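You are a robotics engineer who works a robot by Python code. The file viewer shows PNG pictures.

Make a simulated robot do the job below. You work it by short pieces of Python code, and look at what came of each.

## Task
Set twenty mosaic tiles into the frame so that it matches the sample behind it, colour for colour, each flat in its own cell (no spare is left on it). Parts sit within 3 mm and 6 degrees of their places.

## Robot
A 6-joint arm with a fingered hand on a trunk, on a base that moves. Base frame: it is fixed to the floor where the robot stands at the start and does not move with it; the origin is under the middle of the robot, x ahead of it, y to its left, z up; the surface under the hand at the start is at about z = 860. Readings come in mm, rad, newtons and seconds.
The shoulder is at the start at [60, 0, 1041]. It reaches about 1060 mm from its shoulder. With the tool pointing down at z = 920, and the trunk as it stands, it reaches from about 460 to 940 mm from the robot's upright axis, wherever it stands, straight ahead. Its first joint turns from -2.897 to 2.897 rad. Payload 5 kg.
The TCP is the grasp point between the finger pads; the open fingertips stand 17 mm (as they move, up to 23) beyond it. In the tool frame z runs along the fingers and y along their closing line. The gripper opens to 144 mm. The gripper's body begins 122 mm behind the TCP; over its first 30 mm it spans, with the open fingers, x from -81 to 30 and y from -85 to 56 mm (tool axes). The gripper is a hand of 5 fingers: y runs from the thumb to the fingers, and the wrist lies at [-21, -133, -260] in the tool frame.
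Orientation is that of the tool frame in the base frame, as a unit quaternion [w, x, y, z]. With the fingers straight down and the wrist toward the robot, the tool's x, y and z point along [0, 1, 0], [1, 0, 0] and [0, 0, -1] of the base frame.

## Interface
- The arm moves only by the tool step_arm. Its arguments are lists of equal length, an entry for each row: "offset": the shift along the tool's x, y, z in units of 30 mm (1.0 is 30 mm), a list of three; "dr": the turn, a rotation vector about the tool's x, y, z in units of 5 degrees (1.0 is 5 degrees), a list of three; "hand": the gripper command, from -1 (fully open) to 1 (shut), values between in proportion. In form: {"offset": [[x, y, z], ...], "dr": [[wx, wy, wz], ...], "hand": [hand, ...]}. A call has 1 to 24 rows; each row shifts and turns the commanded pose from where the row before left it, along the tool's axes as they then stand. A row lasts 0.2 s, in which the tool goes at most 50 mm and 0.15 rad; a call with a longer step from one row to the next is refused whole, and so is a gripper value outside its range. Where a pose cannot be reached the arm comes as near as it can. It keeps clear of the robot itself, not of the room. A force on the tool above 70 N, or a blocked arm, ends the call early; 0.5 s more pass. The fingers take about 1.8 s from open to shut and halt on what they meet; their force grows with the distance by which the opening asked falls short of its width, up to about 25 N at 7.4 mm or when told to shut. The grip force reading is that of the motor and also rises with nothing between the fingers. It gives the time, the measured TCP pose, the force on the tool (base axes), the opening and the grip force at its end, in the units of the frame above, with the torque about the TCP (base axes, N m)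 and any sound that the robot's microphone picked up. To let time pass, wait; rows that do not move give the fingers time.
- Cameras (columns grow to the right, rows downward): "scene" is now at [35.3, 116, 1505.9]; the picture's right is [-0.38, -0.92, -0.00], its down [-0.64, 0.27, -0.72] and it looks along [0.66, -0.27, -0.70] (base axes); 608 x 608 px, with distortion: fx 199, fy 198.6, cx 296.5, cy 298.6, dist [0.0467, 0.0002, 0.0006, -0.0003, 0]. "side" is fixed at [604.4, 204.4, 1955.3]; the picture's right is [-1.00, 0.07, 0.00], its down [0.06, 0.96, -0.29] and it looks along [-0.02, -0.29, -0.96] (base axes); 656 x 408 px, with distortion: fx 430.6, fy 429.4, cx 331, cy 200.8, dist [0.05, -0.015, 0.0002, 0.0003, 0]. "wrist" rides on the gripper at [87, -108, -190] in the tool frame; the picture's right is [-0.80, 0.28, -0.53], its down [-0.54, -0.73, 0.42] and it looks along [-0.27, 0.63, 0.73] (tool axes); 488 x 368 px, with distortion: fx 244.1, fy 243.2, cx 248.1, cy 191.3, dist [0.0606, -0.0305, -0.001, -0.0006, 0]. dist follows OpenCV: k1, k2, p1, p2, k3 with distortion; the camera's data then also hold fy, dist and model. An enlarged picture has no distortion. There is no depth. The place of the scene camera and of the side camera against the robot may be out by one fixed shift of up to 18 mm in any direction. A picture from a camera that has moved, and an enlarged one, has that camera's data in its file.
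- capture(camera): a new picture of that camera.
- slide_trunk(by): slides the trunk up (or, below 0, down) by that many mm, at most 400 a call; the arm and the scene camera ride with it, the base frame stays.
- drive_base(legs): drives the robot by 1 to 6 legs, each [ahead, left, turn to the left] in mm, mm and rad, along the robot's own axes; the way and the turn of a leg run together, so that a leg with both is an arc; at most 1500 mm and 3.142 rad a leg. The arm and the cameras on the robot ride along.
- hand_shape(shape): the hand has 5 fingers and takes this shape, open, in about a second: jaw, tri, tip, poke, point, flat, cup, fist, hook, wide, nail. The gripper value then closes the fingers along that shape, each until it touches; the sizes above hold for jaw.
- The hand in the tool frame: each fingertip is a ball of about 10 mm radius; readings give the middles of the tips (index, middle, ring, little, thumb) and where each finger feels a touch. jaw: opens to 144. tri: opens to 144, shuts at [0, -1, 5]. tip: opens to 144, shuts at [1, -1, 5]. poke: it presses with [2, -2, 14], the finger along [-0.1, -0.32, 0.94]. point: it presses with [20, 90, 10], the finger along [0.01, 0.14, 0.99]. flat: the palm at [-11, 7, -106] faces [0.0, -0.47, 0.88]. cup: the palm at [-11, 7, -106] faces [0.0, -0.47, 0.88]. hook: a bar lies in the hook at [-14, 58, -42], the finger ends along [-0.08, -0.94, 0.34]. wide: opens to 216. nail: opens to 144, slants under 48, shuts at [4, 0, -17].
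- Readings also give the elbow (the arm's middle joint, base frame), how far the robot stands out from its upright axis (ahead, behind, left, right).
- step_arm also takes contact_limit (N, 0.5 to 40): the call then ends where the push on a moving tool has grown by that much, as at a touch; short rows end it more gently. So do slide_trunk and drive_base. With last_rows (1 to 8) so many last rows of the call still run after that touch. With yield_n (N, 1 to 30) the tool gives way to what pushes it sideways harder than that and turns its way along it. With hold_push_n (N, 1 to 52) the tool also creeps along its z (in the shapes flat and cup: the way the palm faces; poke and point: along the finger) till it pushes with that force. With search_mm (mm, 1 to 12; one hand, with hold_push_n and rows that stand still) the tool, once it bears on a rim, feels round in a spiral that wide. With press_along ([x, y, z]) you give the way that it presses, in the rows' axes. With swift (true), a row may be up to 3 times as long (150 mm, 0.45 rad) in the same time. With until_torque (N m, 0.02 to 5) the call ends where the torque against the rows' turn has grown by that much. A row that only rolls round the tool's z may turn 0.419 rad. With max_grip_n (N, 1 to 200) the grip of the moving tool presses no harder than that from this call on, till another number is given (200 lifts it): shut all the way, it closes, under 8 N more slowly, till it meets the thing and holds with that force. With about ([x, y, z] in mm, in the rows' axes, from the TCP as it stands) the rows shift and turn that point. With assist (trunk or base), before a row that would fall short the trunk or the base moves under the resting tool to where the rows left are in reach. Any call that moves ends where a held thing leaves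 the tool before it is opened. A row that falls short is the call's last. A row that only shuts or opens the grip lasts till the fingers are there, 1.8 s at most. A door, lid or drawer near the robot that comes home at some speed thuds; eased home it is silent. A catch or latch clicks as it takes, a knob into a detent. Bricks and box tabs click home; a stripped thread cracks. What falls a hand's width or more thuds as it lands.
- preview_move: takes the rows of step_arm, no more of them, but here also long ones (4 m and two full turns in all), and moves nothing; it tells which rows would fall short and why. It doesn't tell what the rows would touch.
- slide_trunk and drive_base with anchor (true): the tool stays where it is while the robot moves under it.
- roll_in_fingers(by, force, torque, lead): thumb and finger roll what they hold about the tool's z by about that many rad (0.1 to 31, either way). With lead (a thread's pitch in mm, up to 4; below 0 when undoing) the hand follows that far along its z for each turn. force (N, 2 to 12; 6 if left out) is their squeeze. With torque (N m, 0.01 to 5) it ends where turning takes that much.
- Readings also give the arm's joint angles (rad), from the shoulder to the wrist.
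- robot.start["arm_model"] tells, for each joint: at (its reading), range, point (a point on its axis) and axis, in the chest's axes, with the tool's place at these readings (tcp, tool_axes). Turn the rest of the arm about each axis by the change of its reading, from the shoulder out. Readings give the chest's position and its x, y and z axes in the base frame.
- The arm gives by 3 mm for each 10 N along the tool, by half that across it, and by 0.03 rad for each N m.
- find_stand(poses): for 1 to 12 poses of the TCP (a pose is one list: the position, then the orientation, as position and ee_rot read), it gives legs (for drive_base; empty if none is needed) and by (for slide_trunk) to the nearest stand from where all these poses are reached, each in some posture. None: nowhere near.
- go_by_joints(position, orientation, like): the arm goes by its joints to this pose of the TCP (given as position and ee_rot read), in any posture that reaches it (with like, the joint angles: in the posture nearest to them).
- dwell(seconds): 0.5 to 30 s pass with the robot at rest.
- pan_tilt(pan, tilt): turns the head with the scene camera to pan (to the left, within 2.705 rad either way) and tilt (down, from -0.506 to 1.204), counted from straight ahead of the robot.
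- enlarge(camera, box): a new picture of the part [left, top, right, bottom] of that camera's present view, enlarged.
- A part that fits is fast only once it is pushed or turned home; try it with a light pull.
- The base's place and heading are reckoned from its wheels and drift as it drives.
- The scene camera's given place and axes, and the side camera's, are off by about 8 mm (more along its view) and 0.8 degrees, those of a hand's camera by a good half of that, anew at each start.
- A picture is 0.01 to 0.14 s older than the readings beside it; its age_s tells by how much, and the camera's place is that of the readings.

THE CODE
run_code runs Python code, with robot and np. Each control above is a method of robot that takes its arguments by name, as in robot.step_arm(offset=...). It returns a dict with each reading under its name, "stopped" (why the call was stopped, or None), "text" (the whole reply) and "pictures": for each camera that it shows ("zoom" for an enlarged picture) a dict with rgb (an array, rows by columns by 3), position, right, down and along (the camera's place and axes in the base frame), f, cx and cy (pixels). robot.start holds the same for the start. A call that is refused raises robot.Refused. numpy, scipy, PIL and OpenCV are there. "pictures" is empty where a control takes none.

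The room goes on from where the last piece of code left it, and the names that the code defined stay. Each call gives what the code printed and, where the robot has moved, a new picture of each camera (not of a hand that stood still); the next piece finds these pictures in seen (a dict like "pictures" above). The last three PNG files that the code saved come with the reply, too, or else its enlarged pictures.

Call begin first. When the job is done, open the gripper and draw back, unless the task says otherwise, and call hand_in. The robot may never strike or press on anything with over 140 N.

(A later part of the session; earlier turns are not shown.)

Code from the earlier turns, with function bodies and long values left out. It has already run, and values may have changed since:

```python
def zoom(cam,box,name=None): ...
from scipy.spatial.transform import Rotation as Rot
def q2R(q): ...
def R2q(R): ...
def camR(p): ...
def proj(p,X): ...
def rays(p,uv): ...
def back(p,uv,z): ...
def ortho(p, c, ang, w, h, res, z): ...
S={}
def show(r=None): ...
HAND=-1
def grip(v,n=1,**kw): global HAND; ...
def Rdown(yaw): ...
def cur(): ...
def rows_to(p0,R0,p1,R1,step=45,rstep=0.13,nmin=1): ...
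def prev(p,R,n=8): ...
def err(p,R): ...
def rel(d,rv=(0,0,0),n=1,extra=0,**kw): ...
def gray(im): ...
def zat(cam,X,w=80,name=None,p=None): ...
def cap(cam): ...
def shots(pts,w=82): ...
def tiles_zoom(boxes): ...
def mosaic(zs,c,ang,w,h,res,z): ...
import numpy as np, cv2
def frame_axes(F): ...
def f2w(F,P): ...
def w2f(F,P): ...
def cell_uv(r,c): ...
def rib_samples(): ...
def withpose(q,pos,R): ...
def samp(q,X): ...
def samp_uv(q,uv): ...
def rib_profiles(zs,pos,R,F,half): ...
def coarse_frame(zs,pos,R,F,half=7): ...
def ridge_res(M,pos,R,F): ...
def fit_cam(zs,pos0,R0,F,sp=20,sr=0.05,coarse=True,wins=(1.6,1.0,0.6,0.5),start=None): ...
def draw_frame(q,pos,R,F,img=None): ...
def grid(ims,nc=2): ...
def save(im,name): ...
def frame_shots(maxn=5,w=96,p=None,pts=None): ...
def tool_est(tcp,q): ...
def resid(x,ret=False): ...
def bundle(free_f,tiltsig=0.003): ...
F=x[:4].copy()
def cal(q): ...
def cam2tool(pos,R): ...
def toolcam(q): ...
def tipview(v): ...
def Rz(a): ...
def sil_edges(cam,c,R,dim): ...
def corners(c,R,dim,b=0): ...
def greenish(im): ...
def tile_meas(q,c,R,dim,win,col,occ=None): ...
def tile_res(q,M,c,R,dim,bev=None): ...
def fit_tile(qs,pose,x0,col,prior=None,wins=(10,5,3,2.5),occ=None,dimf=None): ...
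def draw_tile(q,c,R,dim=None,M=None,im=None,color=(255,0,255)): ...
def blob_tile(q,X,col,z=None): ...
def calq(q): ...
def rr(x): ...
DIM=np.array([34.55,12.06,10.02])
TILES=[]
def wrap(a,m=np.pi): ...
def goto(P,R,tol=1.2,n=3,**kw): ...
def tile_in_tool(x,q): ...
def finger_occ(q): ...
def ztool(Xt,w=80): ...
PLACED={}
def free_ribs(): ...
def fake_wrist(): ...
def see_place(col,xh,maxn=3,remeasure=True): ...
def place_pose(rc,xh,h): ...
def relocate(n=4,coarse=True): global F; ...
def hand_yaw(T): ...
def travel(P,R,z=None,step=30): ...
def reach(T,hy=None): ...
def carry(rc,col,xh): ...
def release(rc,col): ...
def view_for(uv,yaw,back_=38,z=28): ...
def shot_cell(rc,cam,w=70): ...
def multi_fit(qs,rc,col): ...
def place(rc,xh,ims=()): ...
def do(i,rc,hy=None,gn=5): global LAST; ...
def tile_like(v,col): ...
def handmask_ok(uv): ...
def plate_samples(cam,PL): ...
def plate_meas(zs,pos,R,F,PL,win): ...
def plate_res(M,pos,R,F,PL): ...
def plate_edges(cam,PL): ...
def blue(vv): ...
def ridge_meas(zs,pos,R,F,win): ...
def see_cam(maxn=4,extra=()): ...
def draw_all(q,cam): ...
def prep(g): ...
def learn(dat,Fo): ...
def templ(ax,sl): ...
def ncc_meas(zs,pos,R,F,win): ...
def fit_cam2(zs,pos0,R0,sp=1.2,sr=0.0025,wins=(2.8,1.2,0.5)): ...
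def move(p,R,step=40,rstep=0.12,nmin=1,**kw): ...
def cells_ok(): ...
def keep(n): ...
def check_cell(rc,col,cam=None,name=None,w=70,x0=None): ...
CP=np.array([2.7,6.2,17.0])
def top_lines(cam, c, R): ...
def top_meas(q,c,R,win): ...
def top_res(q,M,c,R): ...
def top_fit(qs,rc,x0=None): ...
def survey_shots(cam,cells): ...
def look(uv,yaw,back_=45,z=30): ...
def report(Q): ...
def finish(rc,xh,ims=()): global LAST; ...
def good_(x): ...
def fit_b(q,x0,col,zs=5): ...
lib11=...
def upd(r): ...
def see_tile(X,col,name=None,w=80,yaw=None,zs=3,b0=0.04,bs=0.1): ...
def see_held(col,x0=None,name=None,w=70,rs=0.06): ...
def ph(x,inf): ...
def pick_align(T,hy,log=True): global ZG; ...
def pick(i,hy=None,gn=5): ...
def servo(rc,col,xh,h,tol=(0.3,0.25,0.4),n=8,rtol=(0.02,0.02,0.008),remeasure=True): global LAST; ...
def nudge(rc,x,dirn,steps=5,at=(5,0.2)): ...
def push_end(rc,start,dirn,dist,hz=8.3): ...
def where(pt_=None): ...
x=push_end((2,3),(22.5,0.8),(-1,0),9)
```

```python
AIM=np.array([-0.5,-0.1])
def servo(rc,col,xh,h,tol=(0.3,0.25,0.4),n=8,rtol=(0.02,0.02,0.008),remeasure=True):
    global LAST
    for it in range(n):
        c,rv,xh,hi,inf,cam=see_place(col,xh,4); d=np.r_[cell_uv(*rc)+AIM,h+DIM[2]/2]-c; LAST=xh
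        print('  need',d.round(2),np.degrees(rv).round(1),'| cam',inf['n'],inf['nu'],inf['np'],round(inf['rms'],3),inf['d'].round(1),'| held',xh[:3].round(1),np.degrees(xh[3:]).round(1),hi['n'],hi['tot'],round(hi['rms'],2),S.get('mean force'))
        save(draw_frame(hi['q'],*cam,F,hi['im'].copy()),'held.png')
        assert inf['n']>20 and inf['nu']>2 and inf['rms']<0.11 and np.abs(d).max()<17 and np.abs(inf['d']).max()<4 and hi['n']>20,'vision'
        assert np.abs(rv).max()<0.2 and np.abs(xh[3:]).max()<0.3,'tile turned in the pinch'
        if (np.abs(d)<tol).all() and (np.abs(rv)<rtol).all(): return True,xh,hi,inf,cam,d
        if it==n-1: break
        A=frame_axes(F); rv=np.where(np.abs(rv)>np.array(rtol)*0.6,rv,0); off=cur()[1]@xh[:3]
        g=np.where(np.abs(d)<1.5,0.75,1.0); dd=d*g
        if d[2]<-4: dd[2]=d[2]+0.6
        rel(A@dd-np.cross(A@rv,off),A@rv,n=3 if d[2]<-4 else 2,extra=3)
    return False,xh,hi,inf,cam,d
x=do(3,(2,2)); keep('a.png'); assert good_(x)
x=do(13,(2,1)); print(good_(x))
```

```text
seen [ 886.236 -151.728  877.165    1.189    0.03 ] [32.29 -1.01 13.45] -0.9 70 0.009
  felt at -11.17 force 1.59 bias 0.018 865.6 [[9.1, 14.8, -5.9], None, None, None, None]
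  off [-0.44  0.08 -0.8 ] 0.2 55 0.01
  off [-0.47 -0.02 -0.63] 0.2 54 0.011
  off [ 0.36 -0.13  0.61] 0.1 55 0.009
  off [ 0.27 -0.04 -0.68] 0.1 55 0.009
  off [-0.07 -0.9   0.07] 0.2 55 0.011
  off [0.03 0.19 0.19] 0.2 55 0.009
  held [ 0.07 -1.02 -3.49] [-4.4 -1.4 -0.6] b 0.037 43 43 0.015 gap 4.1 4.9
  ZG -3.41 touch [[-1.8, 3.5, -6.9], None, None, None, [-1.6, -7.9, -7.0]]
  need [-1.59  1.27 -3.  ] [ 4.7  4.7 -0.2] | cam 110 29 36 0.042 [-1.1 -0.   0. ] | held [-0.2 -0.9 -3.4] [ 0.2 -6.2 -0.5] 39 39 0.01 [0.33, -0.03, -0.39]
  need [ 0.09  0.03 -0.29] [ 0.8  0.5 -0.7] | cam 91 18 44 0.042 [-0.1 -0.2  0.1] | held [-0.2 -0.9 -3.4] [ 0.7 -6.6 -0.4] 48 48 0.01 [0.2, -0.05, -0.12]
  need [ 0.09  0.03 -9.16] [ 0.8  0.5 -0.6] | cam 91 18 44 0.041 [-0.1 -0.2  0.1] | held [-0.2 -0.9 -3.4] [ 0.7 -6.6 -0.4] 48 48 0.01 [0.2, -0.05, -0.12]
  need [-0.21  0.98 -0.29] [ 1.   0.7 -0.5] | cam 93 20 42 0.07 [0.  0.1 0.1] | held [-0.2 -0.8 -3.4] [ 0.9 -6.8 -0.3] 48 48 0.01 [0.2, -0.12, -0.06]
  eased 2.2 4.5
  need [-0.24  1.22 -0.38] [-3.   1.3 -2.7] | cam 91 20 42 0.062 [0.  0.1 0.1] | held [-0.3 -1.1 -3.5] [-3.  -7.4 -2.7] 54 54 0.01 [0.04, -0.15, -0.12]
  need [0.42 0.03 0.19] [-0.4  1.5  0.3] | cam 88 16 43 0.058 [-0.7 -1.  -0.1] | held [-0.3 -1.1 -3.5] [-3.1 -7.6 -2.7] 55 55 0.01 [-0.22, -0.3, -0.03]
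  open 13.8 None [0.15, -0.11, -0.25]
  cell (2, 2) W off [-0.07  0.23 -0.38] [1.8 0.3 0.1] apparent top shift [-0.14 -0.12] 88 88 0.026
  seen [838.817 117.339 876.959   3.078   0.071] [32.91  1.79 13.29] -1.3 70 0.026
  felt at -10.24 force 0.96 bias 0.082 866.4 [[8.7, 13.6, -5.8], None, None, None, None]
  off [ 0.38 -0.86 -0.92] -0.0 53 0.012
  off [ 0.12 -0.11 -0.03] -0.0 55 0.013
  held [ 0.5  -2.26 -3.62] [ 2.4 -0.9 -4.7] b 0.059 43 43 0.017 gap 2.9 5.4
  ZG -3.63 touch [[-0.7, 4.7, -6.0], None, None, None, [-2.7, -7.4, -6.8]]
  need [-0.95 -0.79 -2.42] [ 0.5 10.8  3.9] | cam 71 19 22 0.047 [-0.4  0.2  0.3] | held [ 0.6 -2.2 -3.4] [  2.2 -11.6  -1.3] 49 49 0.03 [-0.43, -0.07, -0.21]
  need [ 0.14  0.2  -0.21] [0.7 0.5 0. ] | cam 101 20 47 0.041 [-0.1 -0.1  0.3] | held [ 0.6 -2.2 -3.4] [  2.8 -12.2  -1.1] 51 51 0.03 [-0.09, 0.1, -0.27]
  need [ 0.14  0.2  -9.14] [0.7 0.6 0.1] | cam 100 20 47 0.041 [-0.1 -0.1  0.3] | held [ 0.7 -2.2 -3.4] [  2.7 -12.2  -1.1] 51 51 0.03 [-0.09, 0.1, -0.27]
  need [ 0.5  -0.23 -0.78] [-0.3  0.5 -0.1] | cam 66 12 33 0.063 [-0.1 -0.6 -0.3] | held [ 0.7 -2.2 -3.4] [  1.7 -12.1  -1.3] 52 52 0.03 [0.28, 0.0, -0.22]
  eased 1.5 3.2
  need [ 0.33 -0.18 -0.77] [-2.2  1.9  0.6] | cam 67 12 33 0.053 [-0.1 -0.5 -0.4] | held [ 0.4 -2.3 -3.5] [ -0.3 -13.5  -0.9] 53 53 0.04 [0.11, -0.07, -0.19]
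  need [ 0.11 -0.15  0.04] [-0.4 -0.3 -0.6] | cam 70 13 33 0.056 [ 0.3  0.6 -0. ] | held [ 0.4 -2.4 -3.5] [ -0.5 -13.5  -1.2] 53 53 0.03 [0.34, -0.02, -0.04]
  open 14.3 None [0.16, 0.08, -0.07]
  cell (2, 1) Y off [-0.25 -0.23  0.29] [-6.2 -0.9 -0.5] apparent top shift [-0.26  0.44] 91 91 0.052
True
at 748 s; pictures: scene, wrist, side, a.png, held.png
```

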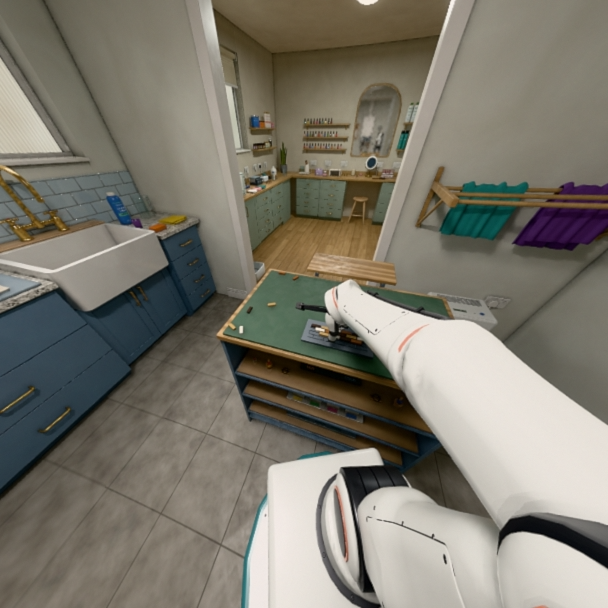

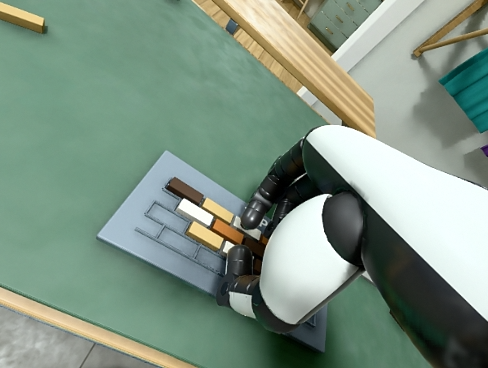

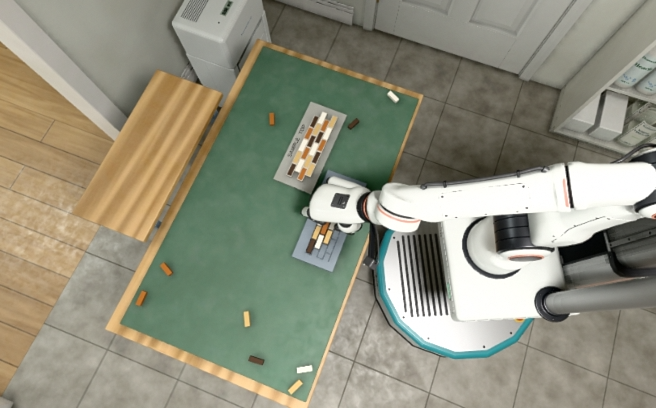

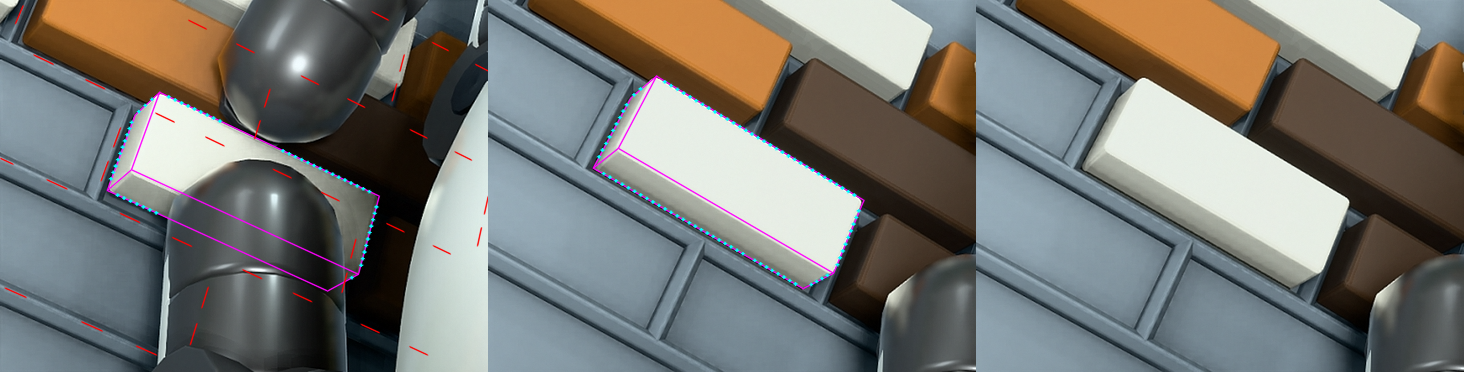

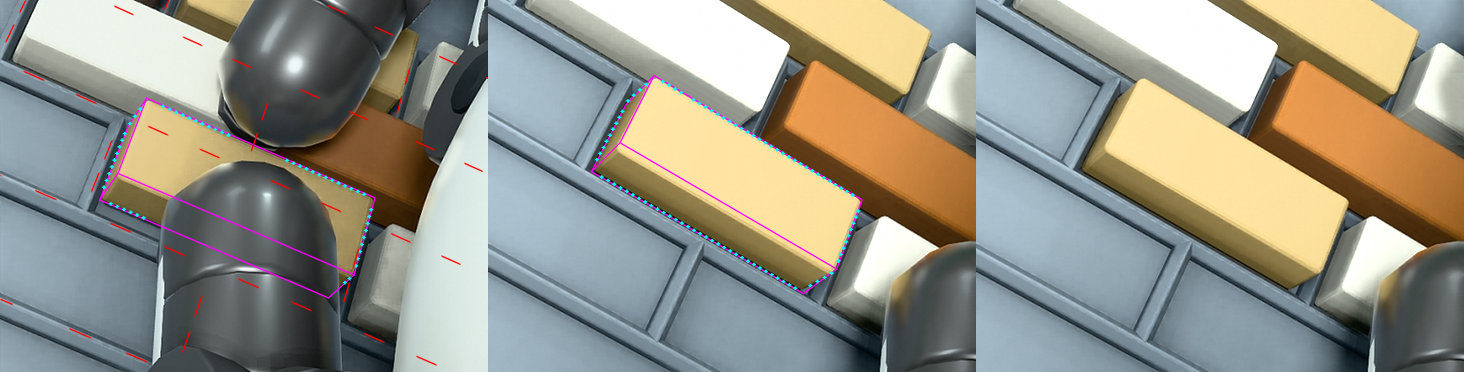

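```python
GP=np.array([-1.0,-0.9,-3.4])
x=do(7,(2,0)); print(good_(x)); keep('a.png')
def survey(plan):
    Q={rc:[] for rc in PLACED}; move(np.r_[cur()[0][:2],F[3]+36],cur()[1])
    for uv,yaw in plan:
        cam=look(uv,yaw)
        if cam:
            for rc,q in survey_shots(cam,PLACED).items(): Q[rc].append(q)
    return Q,report(Q)
PLAN=[((95,5),-0.40),((90,5),0.35),((10,10),0.5),((10,10),-0.43),((-50,10),-0.3),((-20,25),-1.25),((30,25),-1.25),((85,30),-1.15)]
Q,res=survey(PLAN); keep('a.png')
```

```text
seen [ 721.595 -379.376  878.05     1.576    0.013] [33.31  0.62 11.29] 1.5 70 0.017
  felt at -11.33 force 1.08 bias 0.015 866.0 [[9.3, 14.0, -6.7], None, None, None, None]
  off [-0.    0.76 -0.47] -0.3 55 0.01
  off [-0.06  0.69 -0.49] -0.3 57 0.009
  off [ 0.63 -0.22  0.34] -0.3 56 0.01
  held [-0.83  0.09 -3.32] [-3.8 -0.9  1.1] b 0.037 52 52 0.019 gap 5.7 5.4
  ZG -3.26 touch [[-1.5, 4.6, -6.6], None, None, None, [-2.4, -7.1, -6.5]]
  need [-1.19  0.54 -2.27] [ 8.5  0.3 -0.6] | cam 36 6 15 0.045 [ 0.1  0.3 -0.3] | held [-1.   0.4 -3.3] [ 5.  -1.2  0.6] 42 42 0.03 [-0.03, -0.17, -0.14]
  need [-0.25  0.23 -0.32] [-2.4  0.2  0. ] | cam 36 6 17 0.044 [ 0.6 -0.6 -0.3] | held [-0.6  0.2 -3.2] [ 2.6 -1.   1.2] 40 40 0.03 [-0.17, -0.07, -0.04]
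  need [-0.25  0.24 -9.41] [-2.4  0.2  0. ] | cam 36 6 17 0.044 [ 0.6 -0.6 -0.3] | held [-0.6  0.2 -3.2] [ 2.6 -1.   1.2] 40 40 0.03 [-0.17, -0.07, -0.04]
  need [ 0.32  0.21 -0.65] [-0.6  0.5 -0.1] | cam 29 3 14 0.015 [-0.1 -0.2 -0.2] | held [-0.6  0.1 -3.3] [ 2.  -1.2  1. ] 40 40 0.03 [0.47, 0.12, -0.13]
  eased 1.6 5.7
  need [ 0.18  0.76 -0.65] [-6.1  1.6 -0.5] | cam 32 4 14 0.019 [ 0.1  0.  -0.1] | held [-0.8 -0.3 -3.3] [-3.5 -2.3  0.5] 58 58 0.03 [0.03, 0.03, -0.09]
  need [ 0.23  0.75 -0.88] [ 0.1  0.1 -1.1] | cam 28 3 12 0.039 [0.2 0.3 0.1] | held [-0.9 -0.3 -3.3] [-3.3 -2.7 -0.1] 50 50 0.02 [-0.03, 0.01, -0.28]
  need [ 0.3  -0.52  0.43] [ 0.2  0.4 -0.2] | cam 27 2 12 0.069 [-0.5 -0.2 -0.1] | held [-0.9 -0.3 -3.3] [-3.3 -2.9  0. ] 50 50 0.03 [-0.03, 0.11, -0.1]
Traceback (most recent call last):
  File "code42", line 16, in do
    xh,ims=pick(i,hy,gn); LAST=xh; return place(rc,xh,ims)
                                          ~~~~~^^^^^^^^^^^
  File "code42", line 6, in place
    return finish(rc,xh,ims)
  File "code63", line 6, in finish
    ok,xh,hi,inf,cam,d=servo(rc,col,xh,hf(xh),tol=(0.5,0.42,0.6),rtol=(0.045,0.04,0.016),n=10); LAST=xh
                       ~~~~~^^^^^^^^^^^^^^^^^^^^^^^^^^^^^^^^^^^^^^^^^^^^^^^^^^^^^^^^^^^^^^^^^^
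  File "code70", line 8, in servo
    assert inf['n']>20 and inf['nu']>2 and inf['rms']<0.11 and np.abs(d).max()<17 and np.abs(inf['d']).max()<4 and hi['n']>20,'vision'
           ^^^^^^^^^^^^^^^^^^^^^^^^^^^^^^^^^^^^^^^^^^^^^^^^^^^^^^^^^^^^^^^^^^^^^^^^^^^^^^^^^^^^^^^^^^^^^^^^^^^^^^^^^^^^^^^^^^
AssertionError: vision
at 777 s; pictures: scene, wrist, side, held.png
```

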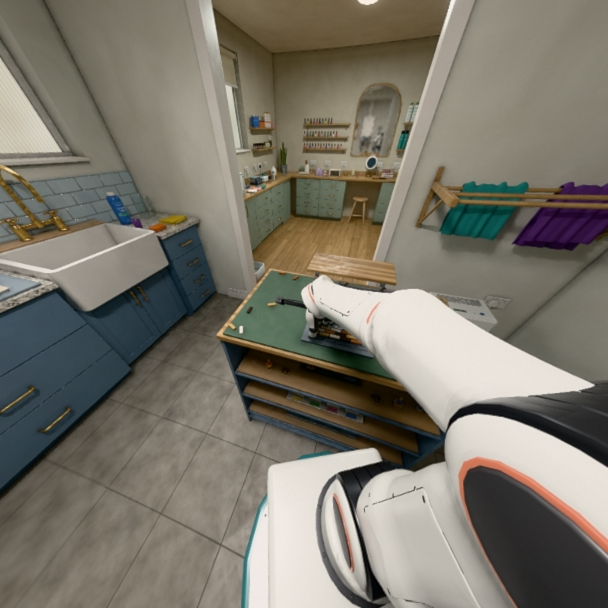

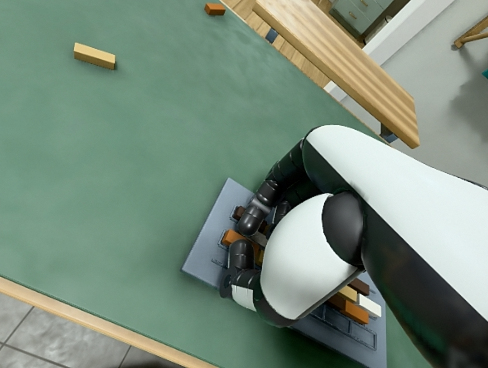

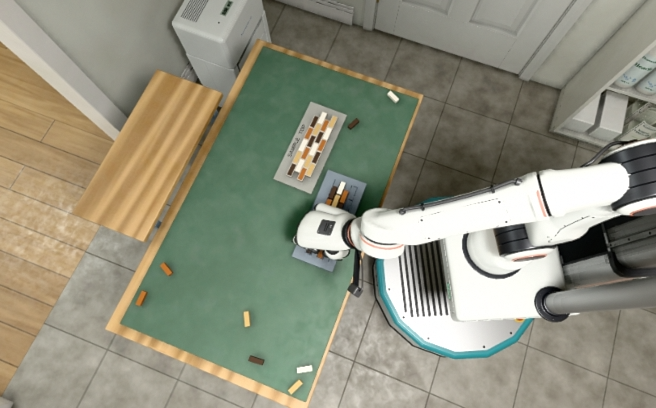

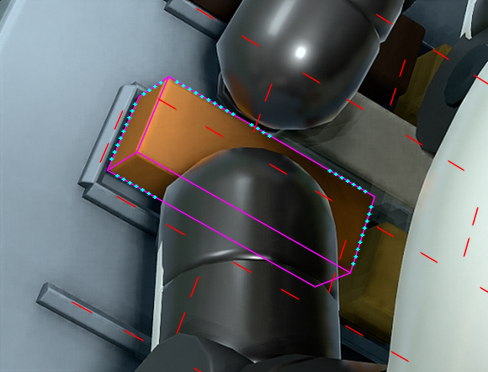

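```python
NU=2
def servo(rc,col,xh,h,tol=(0.3,0.25,0.4),n=8,rtol=(0.02,0.02,0.008),remeasure=True):
    global LAST
    for it in range(n):
        c,rv,xh,hi,inf,cam=see_place(col,xh,5); d=np.r_[cell_uv(*rc)+AIM,h+DIM[2]/2]-c; LAST=xh
        print('  need',d.round(2),np.degrees(rv).round(1),'| cam',inf['n'],inf['nu'],inf['np'],round(inf['rms'],3),inf['d'].round(1),'| held',xh[:3].round(1),np.degrees(xh[3:]).round(1),hi['n'],hi['tot'],round(hi['rms'],2),S.get('mean force'))
        save(draw_frame(hi['q'],*cam,F,hi['im'].copy()),'held.png')
        assert inf['n']>16 and inf['nu']>=NU and inf['rms']<0.11 and np.abs(d).max()<17 and np.abs(inf['d']).max()<3 and hi['n']>20,'vision'
        assert np.abs(rv).max()<0.2 and np.abs(xh[3:]).max()<0.3,'tile turned in the pinch'
        if (np.abs(d)<tol).all() and (np.abs(rv)<rtol).all(): return True,xh,hi,inf,cam,d
        if it==n-1: break
        A=frame_axes(F); rv=np.where(np.abs(rv)>np.array(rtol)*0.6,rv,0); off=cur()[1]@xh[:3]
        g=np.where(np.abs(d)<1.5,0.75,1.0); dd=d*g
        if d[2]<-4: dd[2]=d[2]+0.6
        rel(A@dd-np.cross(A@rv,off),A@rv,n=3 if d[2]<-4 else 2,extra=3)
    return False,xh,hi,inf,cam,d
x=finish((2,0),LAST); print(good_(x)); keep('a.png')
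def survey(plan):
    Q={rc:[] for rc in PLACED}; move(np.r_[cur()[0][:2],F[3]+36],cur()[1])
    for uv,yaw in plan:
        cam=look(uv,yaw)
        if cam:
            for rc,q in survey_shots(cam,PLACED).items(): Q[rc].append(q)
    return Q,report(Q)
PLAN=[((95,5),-0.40),((90,5),0.35),((10,10),0.5),((10,10),-0.43),((-50,10),-0.3),((-20,25),-1.25),((30,25),-1.25),((85,30),-1.15)]
Q,res=survey(PLAN)
```

```text
need [ 0.31 -0.51  0.42] [ 0.2  0.4 -0.2] | cam 28 3 12 0.069 [-0.6 -0.2 -0.1] | held [-0.9 -0.3 -3.3] [-3.3 -2.9  0. ] 50 50 0.03 [-0.03, 0.11, -0.1]
  eased 2.2 5.5
  need [ 0.31 -0.51  0.36] [ 0.1  0.4 -0.2] | cam 26 2 12 0.047 [-0.5 -0.2 -0.1] | held [-0.9 -0.3 -3.3] [-3.3 -2.9  0. ] 50 50 0.03 [-0.02, 0.4, -0.11]
  need [ 0.29 -0.51  0.36] [ 0.2  0.4 -0.2] | cam 27 3 12 0.05 [-0.5 -0.2 -0.1] | held [-0.9 -0.3 -3.3] [-3.3 -2.9  0. ] 50 50 0.03 [-0.41, 0.07, -0.31]
  need [-0.39 -0.07 -0.06] [ 0.3  0.3 -0.2] | cam 29 5 11 0.063 [-0.3  0.1 -0.4] | held [-0.9 -0.2 -3.3] [-3.1 -2.7 -0.1] 49 49 0.02 [0.17, 0.11, -0.39]
  open 12.3 None [0.07, 0.11, -0.15]
  cell (2, 0) O off [-0.12 -0.2   0.19] [-2.3 -0.2 -0. ] apparent top shift [-0.09  0.1 ] 86 86 0.031
True
  cam 91 10 49 0.082 [0.05 0.08 0.13] [-0.   0.3  0.4] [  61. -111.  226.]
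  cam 123 13 65 0.083 [0.08 0.08 0.17] [-0.2 -0.2 -0.2] [ 141. -104.  227.]
  cam 106 14 49 0.04 [0.05 0.04 0.1 ] [-0.8  0.4 -0.2] [ 77. -92. 228.]
  cam 89 12 41 0.085 [0.06 0.08 0.21] [-0.  -0.4  0.6] [ -29. -105.  227.]
  cam 76 14 37 0.06 [0.05 0.04 0.07] [ 0.3 -0.   0.3] [ -73. -107.  227.]
  cam 4 0 0 9 [9. 9. 9.] [0. 0. 0.] [-130.  -22.  229.]
  cam 3 0 0 9 [9. 9. 9.] [0. 0. 0.] [-78. -23. 224.]
  cam 71 8 30 0.054 [0.07 0.08 0.14] [0.2 0.5 0.1] [-20. -30. 228.]
(0, 0) B 5 off [ 0.16  0.38 -0.56] deg [0.1 1.  0.9] b 0.28 76 85 0.069 sd z,roll,pitch 0.08 [0.8 0.4]
(0, 1) Y 7 off [ 0.05 -0.21 -0.14] deg [0.7 0.2 0.1] b 0.24 110 111 0.077 sd z,roll,pitch 0.06 [0.6 0.2]
(0, 2) W 7 off [-0.16  0.32 -0.05] deg [1.7 0.1 0.1] b 0.28 106 107 0.082 sd z,roll,pitch 0.06 [0.6 0.2]
(0, 3) O 6 off [-0.26  0.43 -0.08] deg [ 1.1 -0.3  0. ] b 0.22 85 94 0.055 sd z,roll,pitch 0.05 [0.7 0.3]
(0, 4) B 3 off [ 0.13  0.48 -0.09] deg [ 1.1 -0.   0.1] b 0.2 51 52 0.073 sd z,roll,pitch 0.07 [0.9 0.4]
(1, 0) W 6 off [-0.11  0.14 -0.15] deg [-3.6  0.4  0.4] b 0.15 68 71 0.083 sd z,roll,pitch 0.06 [0.9 0.3]
(1, 1) O 7 off [ 0.11  0.25 -0.12] deg [0.4 0.1 0.1] b 0.23 108 114 0.075 sd z,roll,pitch 0.05 [0.6 0.2]
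(1, 2) B 6 off [-0.36  0.47 -0.33] deg [0.9 0.5 0.1] b 0.16 92 97 0.107 sd z,roll,pitch 0.07 [0.8 0.3]
(1, 3) Y 5 off [-0.25  0.3  -0.16] deg [1.4 0.4 0.3] b 0.23 73 80 0.059 sd z,roll,pitch 0.06 [0.7 0.3]
(1, 4) W 4 off [ 0.22  0.05 -0.12] deg [ 0.9 -0.1  0.1] b 0.37 66 66 0.029 sd z,roll,pitch 0.07 [0.9 0.3]
(2, 0) O 5 off [-0.21  0.11 -0.16] deg [ 0.7 -0.   0.2] b 0.21 77 82 0.035 sd z,roll,pitch 0.06 [0.8 0.2]
(2, 1) Y 6 off [-0.27  0.07 -0.27] deg [-6.2  0.1  0.3] b 0.13 64 67 0.103 sd z,roll,pitch 0.06 [0.9 0.3]
(2, 2) W 6 off [-0.3   0.14 -0.08] deg [1.3 0.1 0.1] b 0.35 95 102 0.045 sd z,roll,pitch 0.06 [0.7 0.2]
(2, 3) B 6 off [-0.39  0.21 -0.41] deg [ 0.6  0.7 -0.8] b 0.1 81 91 0.078 sd z,roll,pitch 0.05 [0.8 0.4]
(2, 4) O 4 off [-0.28  0.26 -0.14] deg [ 0.1 -0.3  0. ] b 0.24 73 73 0.048 sd z,roll,pitch 0.07 [0.8 0.3]
at 802 s; pictures: scene, wrist, side, held.png, a.png
```

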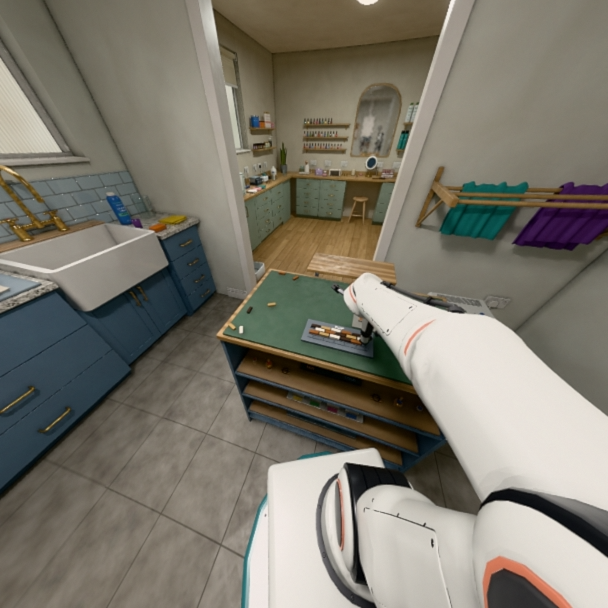

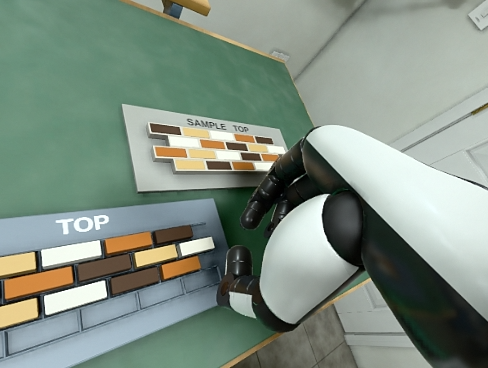

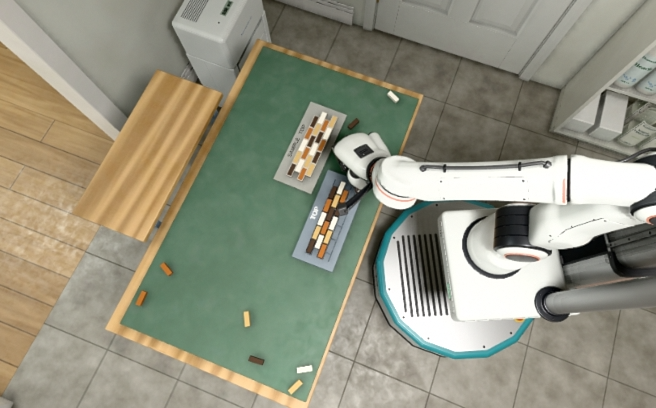

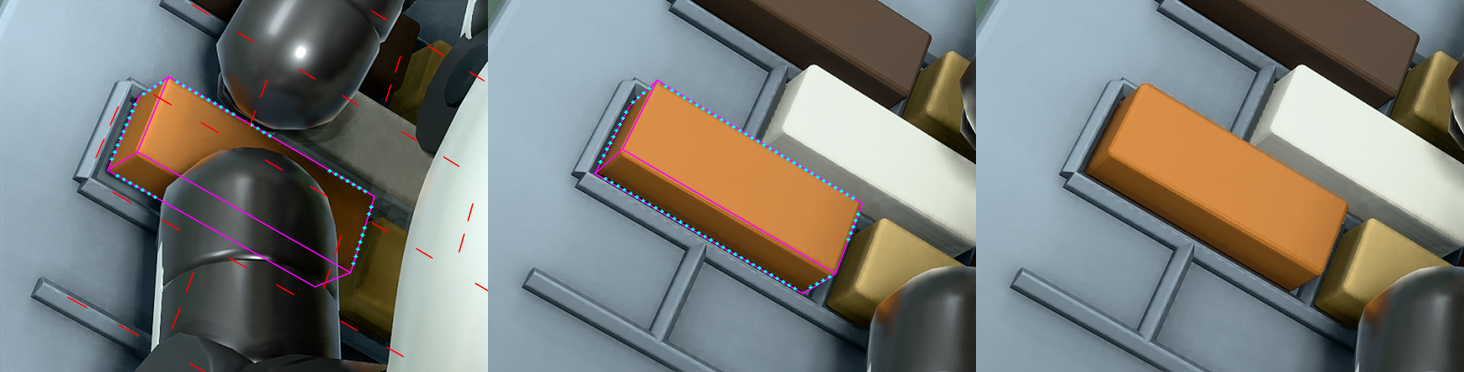

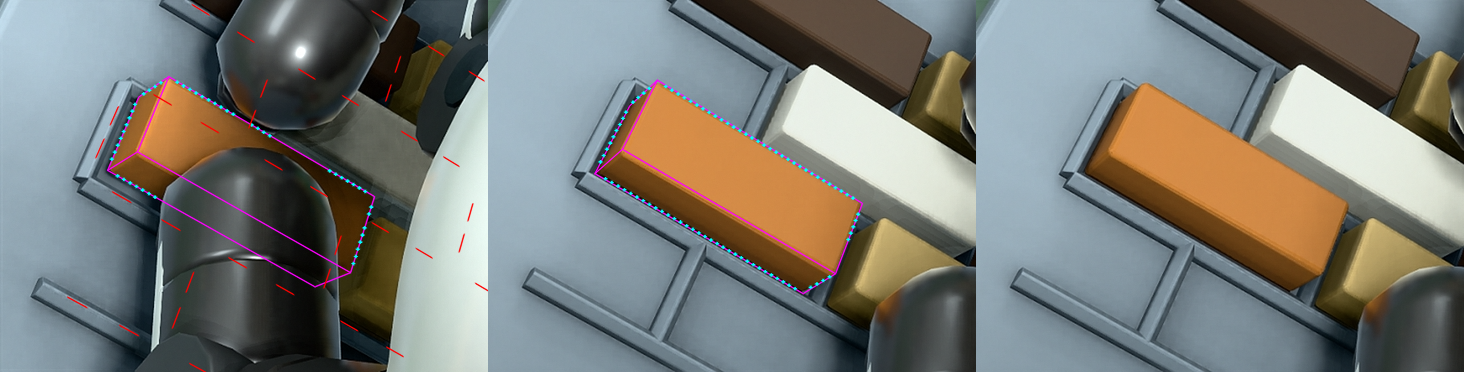

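```python
def bad(q):
    c=w2f(F,q['position'])[0]; return c[1]>-60 and c[0]<-50
Q2={rc:[q for q in v if not bad(q)] for rc,v in Q.items()}
res=report(Q2)
ims=[]
for rc in [(2,1),(1,0)]:
    x=res[rc]; c0=np.r_[cell_uv(*rc),-2.8+DIM[2]/2]
    for q in Q2[rc][:4]: ims.append(draw_tile(q,f2w(F,c0+x[:3])[0],frame_axes(F)@Rot.from_rotvec(x[3:6]).as_matrix()))
save(grid(ims,4),'a.png')
```

```text
(0, 0) B 4 off [ 0.28  0.16 -0.18] deg [ 0.9 -0.2  0.1] b 0.19 75 75 0.043 sd z,roll,pitch 0.09 [0.7 0.3]
(0, 1) Y 5 off [ 0.07 -0.26 -0.08] deg [0.8 0.2 0. ] b 0.23 94 94 0.035 sd z,roll,pitch 0.08 [0.7 0.3]
(0, 2) W 5 off [-0.17  0.32 -0.04] deg [2.1 0.2 0.2] b 0.25 90 90 0.036 sd z,roll,pitch 0.07 [0.7 0.3]
(0, 3) O 5 off [-0.18  0.37  0.04] deg [ 1.5 -0.2  0.1] b 0.17 80 81 0.049 sd z,roll,pitch 0.07 [0.8 0.4]
(0, 4) B 3 off [ 0.13  0.48 -0.09] deg [ 1.1 -0.   0.1] b 0.2 51 52 0.073 sd z,roll,pitch 0.07 [0.9 0.4]
(1, 0) W 4 off [-0.1   0.14  0.03] deg [ 1.6 -0.1  0.1] b 0.31 74 74 0.031 sd z,roll,pitch 0.1 [0.9 0.3]
(1, 1) O 5 off [ 0.15  0.21 -0.03] deg [ 0.9 -0.   0. ] b 0.19 97 97 0.04 sd z,roll,pitch 0.07 [0.7 0.3]
(1, 2) B 5 off [-0.14  0.2   0.19] deg [ 0.5 -0.1 -0.2] b 0.17 81 84 0.073 sd z,roll,pitch 0.08 [0.8 0.4]
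(1, 3) Y 4 off [-0.23  0.24 -0.05] deg [ 1.4 -0.   0.1] b 0.23 70 70 0.048 sd z,roll,pitch 0.07 [0.8 0.3]
(1, 4) W 4 off [ 0.22  0.05 -0.12] deg [ 0.9 -0.1  0.1] b 0.37 66 66 0.029 sd z,roll,pitch 0.07 [0.9 0.3]
(2, 0) O 4 off [-0.25  0.13 -0.22] deg [0.8 0.1 0.2] b 0.2 75 77 0.044 sd z,roll,pitch 0.09 [0.8 0.3]
(2, 1) Y 4 off [-0.28  0.15 -0.09] deg [1.  0.2 0.3] b 0.22 74 74 0.037 sd z,roll,pitch 0.08 [0.9 0.3]
(2, 2) W 5 off [-0.28  0.11 -0.01] deg [ 1.6 -0.   0. ] b 0.33 89 89 0.035 sd z,roll,pitch 0.07 [0.8 0.3]
(2, 3) B 5 off [-0.24  0.06 -0.12] deg [ 0.1  0.3 -0.9] b 0.14 79 80 0.086 sd z,roll,pitch 0.07 [0.9 0.4]
(2, 4) O 4 off [-0.28  0.26 -0.14] deg [ 0.1 -0.3  0. ] b 0.24 73 73 0.048 sd z,roll,pitch 0.07 [0.8 0.3]
at 802 s; pictures: a.png
```

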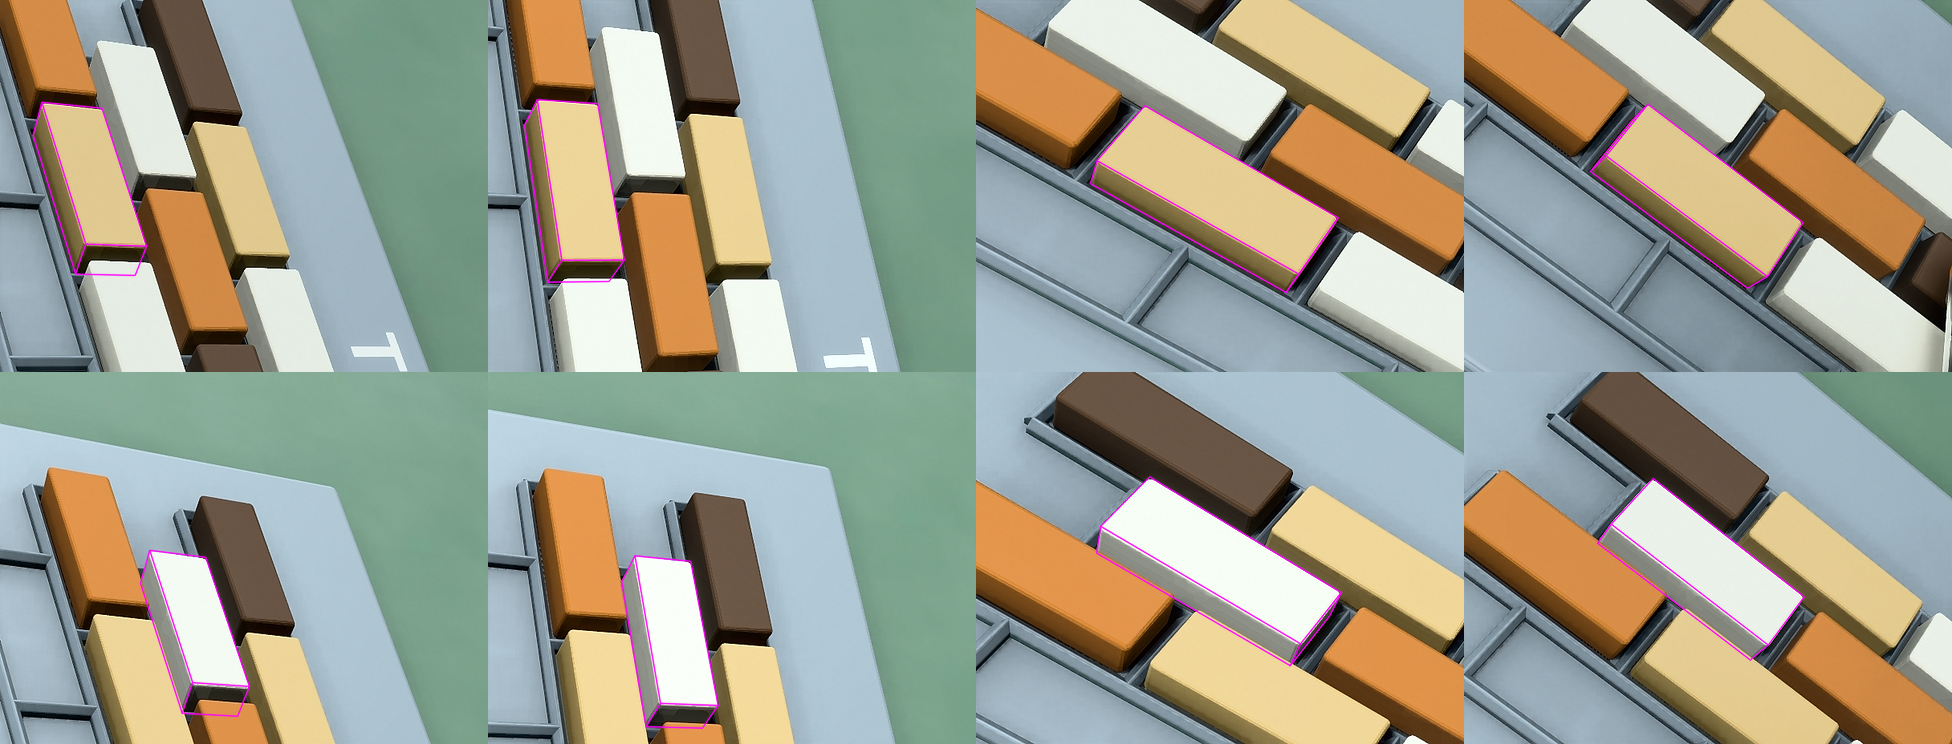

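```python
def look(uv,yaw,back_=45,z=30):
    R=Rdown(yaw); P=f2w(F,[[uv[0],uv[1],z]])[0]-R@[back_,5,0]
    if 'every row' not in prev(P,R,8)['text']: print('  no reach',uv,yaw); return None
    move(P,R); grip(HAND,2); pos,Rc,inf=see_cam(5); print('  cam',inf['n'],inf['nu'],inf['np'],round(inf['rms'],3),inf['sd'].round(2),inf['d'].round(1),w2f(F,pos)[0].round())
    return (pos,Rc) if inf['n']>25 and inf['rms']<0.11 else None
move([620,-40,935],Rdown(-0.5))
x=do(16,(3,4)); keep('a.png'); assert good_(x)
x=do(5,(3,3)); print(good_(x))
```

```text
seen [683.174 304.185 878.2    -2.474   0.063] [28.22 -0.9  12.12] -0.3 70 0.011
  felt at -10.79 force 0.9 bias 0.046 867.1 [[9.4, 14.7, -5.6], None, None, None, None]
  off [ 0.48  0.16 -0.47] -0.2 58 0.011
  held [-0.42 -1.35 -4.06] [-3.4 -0.4 -3.3] b 0.043 45 45 0.009 gap 2.6 4.7
  ZG -4.07 touch [[-1.0, 4.7, -6.2], None, None, None, [-3.4, -7.7, -5.1]]
  need [-0.1   0.13 -2.99] [ 4.5  9.9 -1.8] | cam 86 12 45 0.069 [ 0.2  0.6 -0.3] | held [-1.4 -0.9 -4. ] [  0.6 -10.4  -5.1] 49 49 0.02 [-0.08, -0.01, 0.25]
  need [ 0.75 -0.31  0.12] [-1.4  0.9  6.8] | cam 96 14 41 0.082 [ 0.8 -0.  -0.5] | held [-0.5 -0.9 -4. ] [ -1.4 -11.2   1.7] 53 53 0.03 [0.4, 0.08, -0.01]
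  need [0.02 0.07 0.08] [-1.3  0.8 -0.2] | cam 109 12 60 0.076 [-0.3  0.5 -0. ] | held [-0.5 -0.9 -4. ] [ -1.4 -11.4   1.9] 53 53 0.03 [0.12, 0.43, -0.16]
  need [ 0.02  0.07 -8.25] [-1.3  0.8 -0.2] | cam 109 12 60 0.076 [-0.3  0.5 -0. ] | held [-0.5 -0.9 -4. ] [ -1.4 -11.4   1.9] 53 53 0.03 [0.12, 0.43, -0.16]
  need [ 0.42  0.09 -0.38] [-1.5  0.9 -0.4] | cam 106 14 50 0.086 [0.6 0.2 0.9] | held [-0.5 -1.  -4. ] [ -1.6 -11.5   1.6] 53 53 0.02 [-0.15, 0.08, -0.31]
  eased 1.4 3.2
  need [-0.1  -0.06 -0.24] [ 2.3  1.3 -4.6] | cam 107 14 50 0.086 [0.6 0.2 0.8] | held [-1.1 -0.9 -3.9] [  2.6 -11.8  -2.3] 52 52 0.02 [0.04, -0.27, -0.14]
  need [ 0.24 -0.13 -0.12] [ 0.9  1.7 -0.4] | cam 104 13 52 0.086 [ 0.1 -0.4  0.6] | held [-1.1 -1.  -3.9] [  2.9 -12.3  -1.9] 53 53 0.02 [-0.16, -0.16, -0.27]
  open 14.0 None [0.07, 0.02, 0.07]
  cell (3, 4) Y off [-0.27 -0.57  0.74] [2.3 1.2 0.4] apparent top shift [ 0.04 -0.38] 93 93 0.041
SHORT [ 0.2  1.6 14.4] [0. 0. 0.] clock: 835.7
position: [508.2, -175.2, 910.6]
ee_rot: [0.0, 0.843, 0.539, 0.003]
force: [-0.6, 0.0, -0.3]
torque: [0.03, 0.02, 0.01]
finger_gap: 18.0
finger_force: 0.1
shape: nail
fingertips: [[4.4, 1
  seen [660.721 269.694 876.891  -3.059   0.063] [32.8  -2.13 13.39] 2.7 55 0.009
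  felt at -10.94 force 1.76 bias 0.034 865.9 [[9.6, 14.5, -6.0], None, None, None, None]
  off [-0.63 -0.17 -0.64] -0.1 48 0.013
  off [0.33 0.09 0.12] -0.1 48 0.014
  held [-0.62 -1.04 -3.51] [ 0.1 -1.3 -1.4] b 0.053 42 42 0.013 gap 4.1 4.9
  ZG -3.48 touch [[-0.5, 5.3, -7.6], None, None, None, [-1.8, -7.1, -6.5]]
  need [ 0.56  0.12 -2.65] [ 0.3  0.9 -0.2] | cam 93 11 48 0.078 [ 0.9 -0.3 -0.2] | held [-0.7 -1.1 -3.5] [ 0.2 -2.5 -1.4] 47 47 0.01 [-0.08, 0.12, -0.12]
  need [-0.09 -0.27  0.18] [ 0.3  1.  -0.2] | cam 92 12 44 0.075 [ 0.2 -0.2  0.6] | held [-0.7 -1.1 -3.5] [ 0.2 -2.6 -1.4] 48 48 0.01 [0.18, -0.15, -0.17]
  need [-0.09 -0.27 -8.59] [ 0.3  1.  -0.2] | cam 92 12 44 0.075 [ 0.2 -0.2  0.6] | held [-0.7 -1.1 -3.5] [ 0.2 -2.6 -1.4] 48 48 0.01 [0.18, -0.15, -0.17]
  need [ 0.22 -0.36 -0.36] [ 0.4  1.1 -0.2] | cam 96 13 44 0.084 [ 1.4 -0.6  0.1] | held [-0.7 -1.1 -3.5] [ 0.3 -2.6 -1.4] 49 49 0.01 [-0.29, -0.22, -0.05]
  eased 2.6 5.8
  need [ 0.18 -0.76 -0.56] [-4.5  2.   4.7] | cam 98 11 49 0.079 [ 1.2 -0.4  0.1] | held [-0.7 -0.6 -3.6] [-4.7 -3.5  3.4] 48 48 0.02 [0.04, 0.05, -0.15]
  need [-0.19 -0.5   0.2 ] [0.2 0.5 0.3] | cam 102 10 65 0.066 [ 0.8  0.  -0.7] | held [-0.7 -0.7 -3.6] [-4.5 -3.7  3.4] 51 51 0.02 [0.06, 0.11, -0.19]
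  need [-0.03  0.43 -0.11] [3.8 1.3 0.4] | cam 91 10 57 0.069 [ 1.1 -0.9 -0.2] | held [-0.8 -0.6 -3.5] [-0.9 -4.4  3.5] 50 50 0.01 [0.1, 0.14, 0.14]
  need [-0.09  0.44 -0.42] [0.2 1.3 0.3] | cam 106 12 55 0.074 [ 0.9 -0.2  0. ] | held [-0.8 -0.6 -3.5] [-0.9 -4.5  3.5] 50 50 0.01 [-0.04, 0.22, 0.09]
  need [-0.58  0.76 -0.31] [-2.4  1.7 -4.9] | cam 107 12 55 0.078 [ 0.9 -0.1 -0. ] | held [-1.3 -0.9 -3.5] [-3.4 -5.  -1.8] 54 54 0.01 [-0.01, 0.14, -0.08]
  need [-0.61 -0.83  1.19] [-0.7  0.6 -0.3] | cam 90 12 42 0.078 [ 0.1 -0.3 -1. ] | held [-1.3 -0.9 -3.5] [-3.7 -5.4 -1.9] 61 61 0.01 [0.26, 0.31, 0.1]
  need [ 0.41 -0.64  0.62] [-0.3  0.7 -0.9] | cam 92 12 45 0.073 [0.1 0.5 0.7] | held [-1.4 -0.9 -3.5] [-3.3 -5.6 -2.5] 56 56 0.01 [-0.09, -0.04, 0.08]
  need [-0.6  -0.13 -0.87] [-0.2  0.7 -0.2] | cam 98 12 45 0.081 [-0.1 -0.3  0.7] | held [-1.4 -0.9 -3.5] [-3.2 -5.5 -2.6] 57 57 0.01 [-0.04, -0.3, -0.29]
  need [-0.35 -0.17  0.49] [-0.1  0.7 -0.2] | cam 96 12 47 0.082 [-0.5 -0.4 -0.1] | held [-1.4 -0.9 -3.5] [-3.2 -5.5 -2.6] 56 56 0.01 [0.1, -0.05, -0.18]
  open 12.8 None [-0.07, 0.03, -0.2]
  cell (3, 3) W off [-0.04  0.25 -0.29] [4.1 1.2 0.4] apparent top shift [-0.02 -0.26] 73 73 0.055
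True
at 879 s; pictures: scene, wrist, side, a.png, held.png
```

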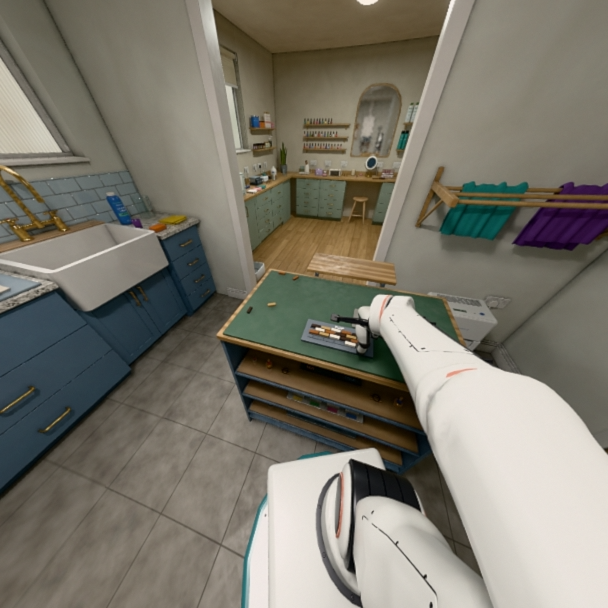

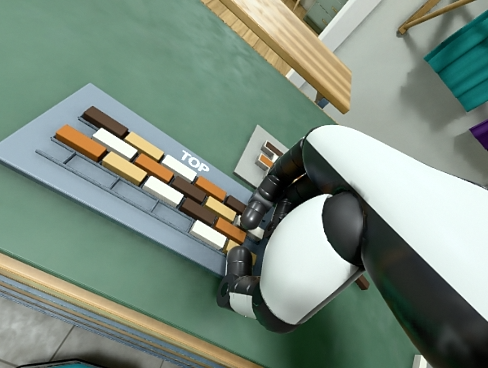

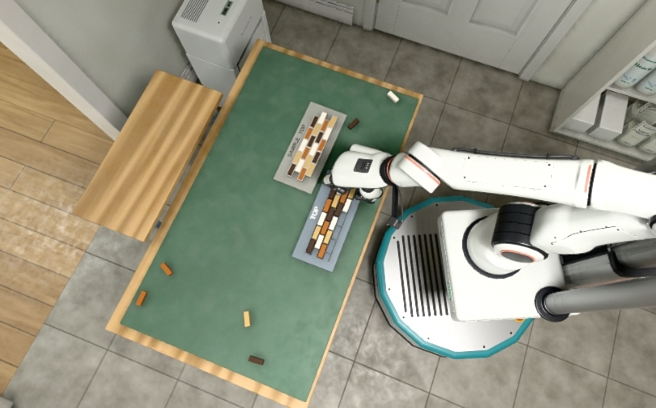

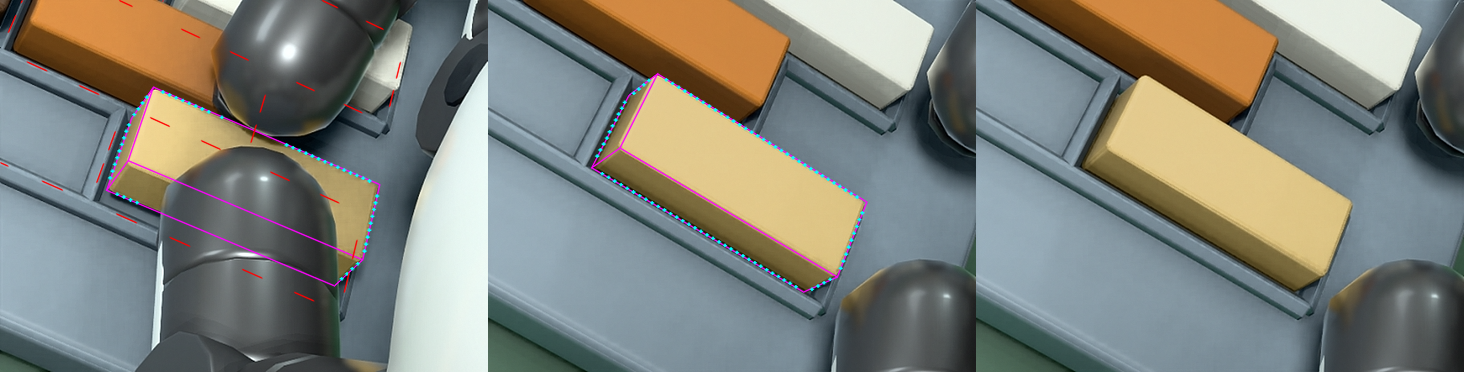

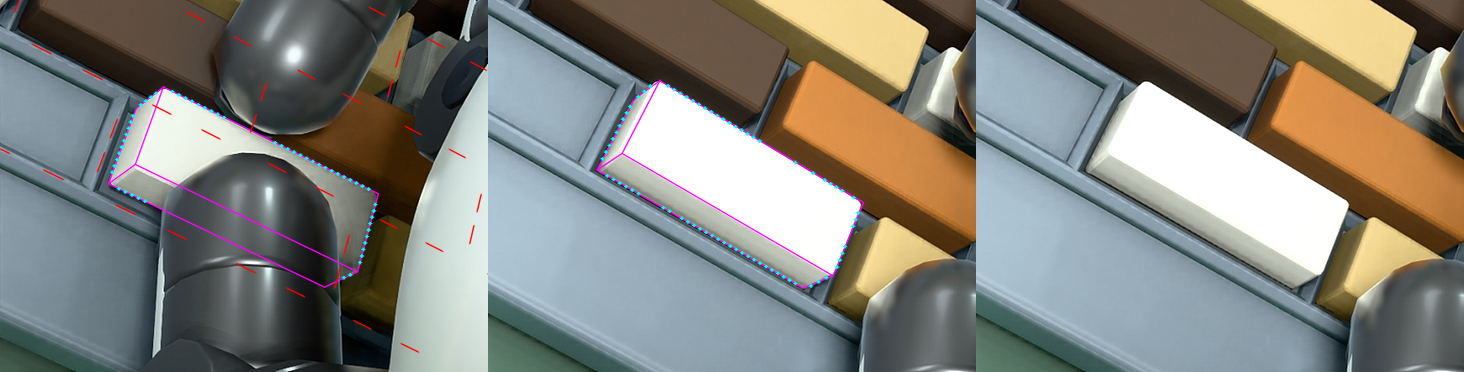

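```python
move([560,-110,935],Rdown(-0.4)); move([660,-60,1010],Rdown(-0.2))
b=np.array(S['robot x, y, heading']); A=frame_axes(F); d=(A@[-200,8,0])[:2]; c,s=np.cos(b[2]),np.sin(b[2])
r=upd(robot.drive_base(legs=[[float(c*d[0]+s*d[1]),float(-s*d[0]+c*d[1]),0],[0,0,-0.4]])); print(r['stopped'],r['robot x, y, heading'],r['position'],r['stands out'],w2f(F,np.r_[r['robot x, y, heading'][:2],0]))
r=upd(robot.slide_trunk(by=50,anchor=True)); print(r['stopped'],r['position'],r['chest position'])
print(reach(TILES[9]),reach(TILES[22]),reach(TILES[14]))
```

```text
None [176.8, 179.0, -0.402] [682.1, -101.7, 1007.6] [655.0, 319.0, 319.0, 319.0] [[ -68.98942081 -470.85773679 -887.20618463]]
None [681.9, -100.3, 1006.3] [178.2, 178.7, 1028.2]
[True, True, True] [True, True, True] [True, True, True]
at 886 s; pictures: scene, wrist, side
```

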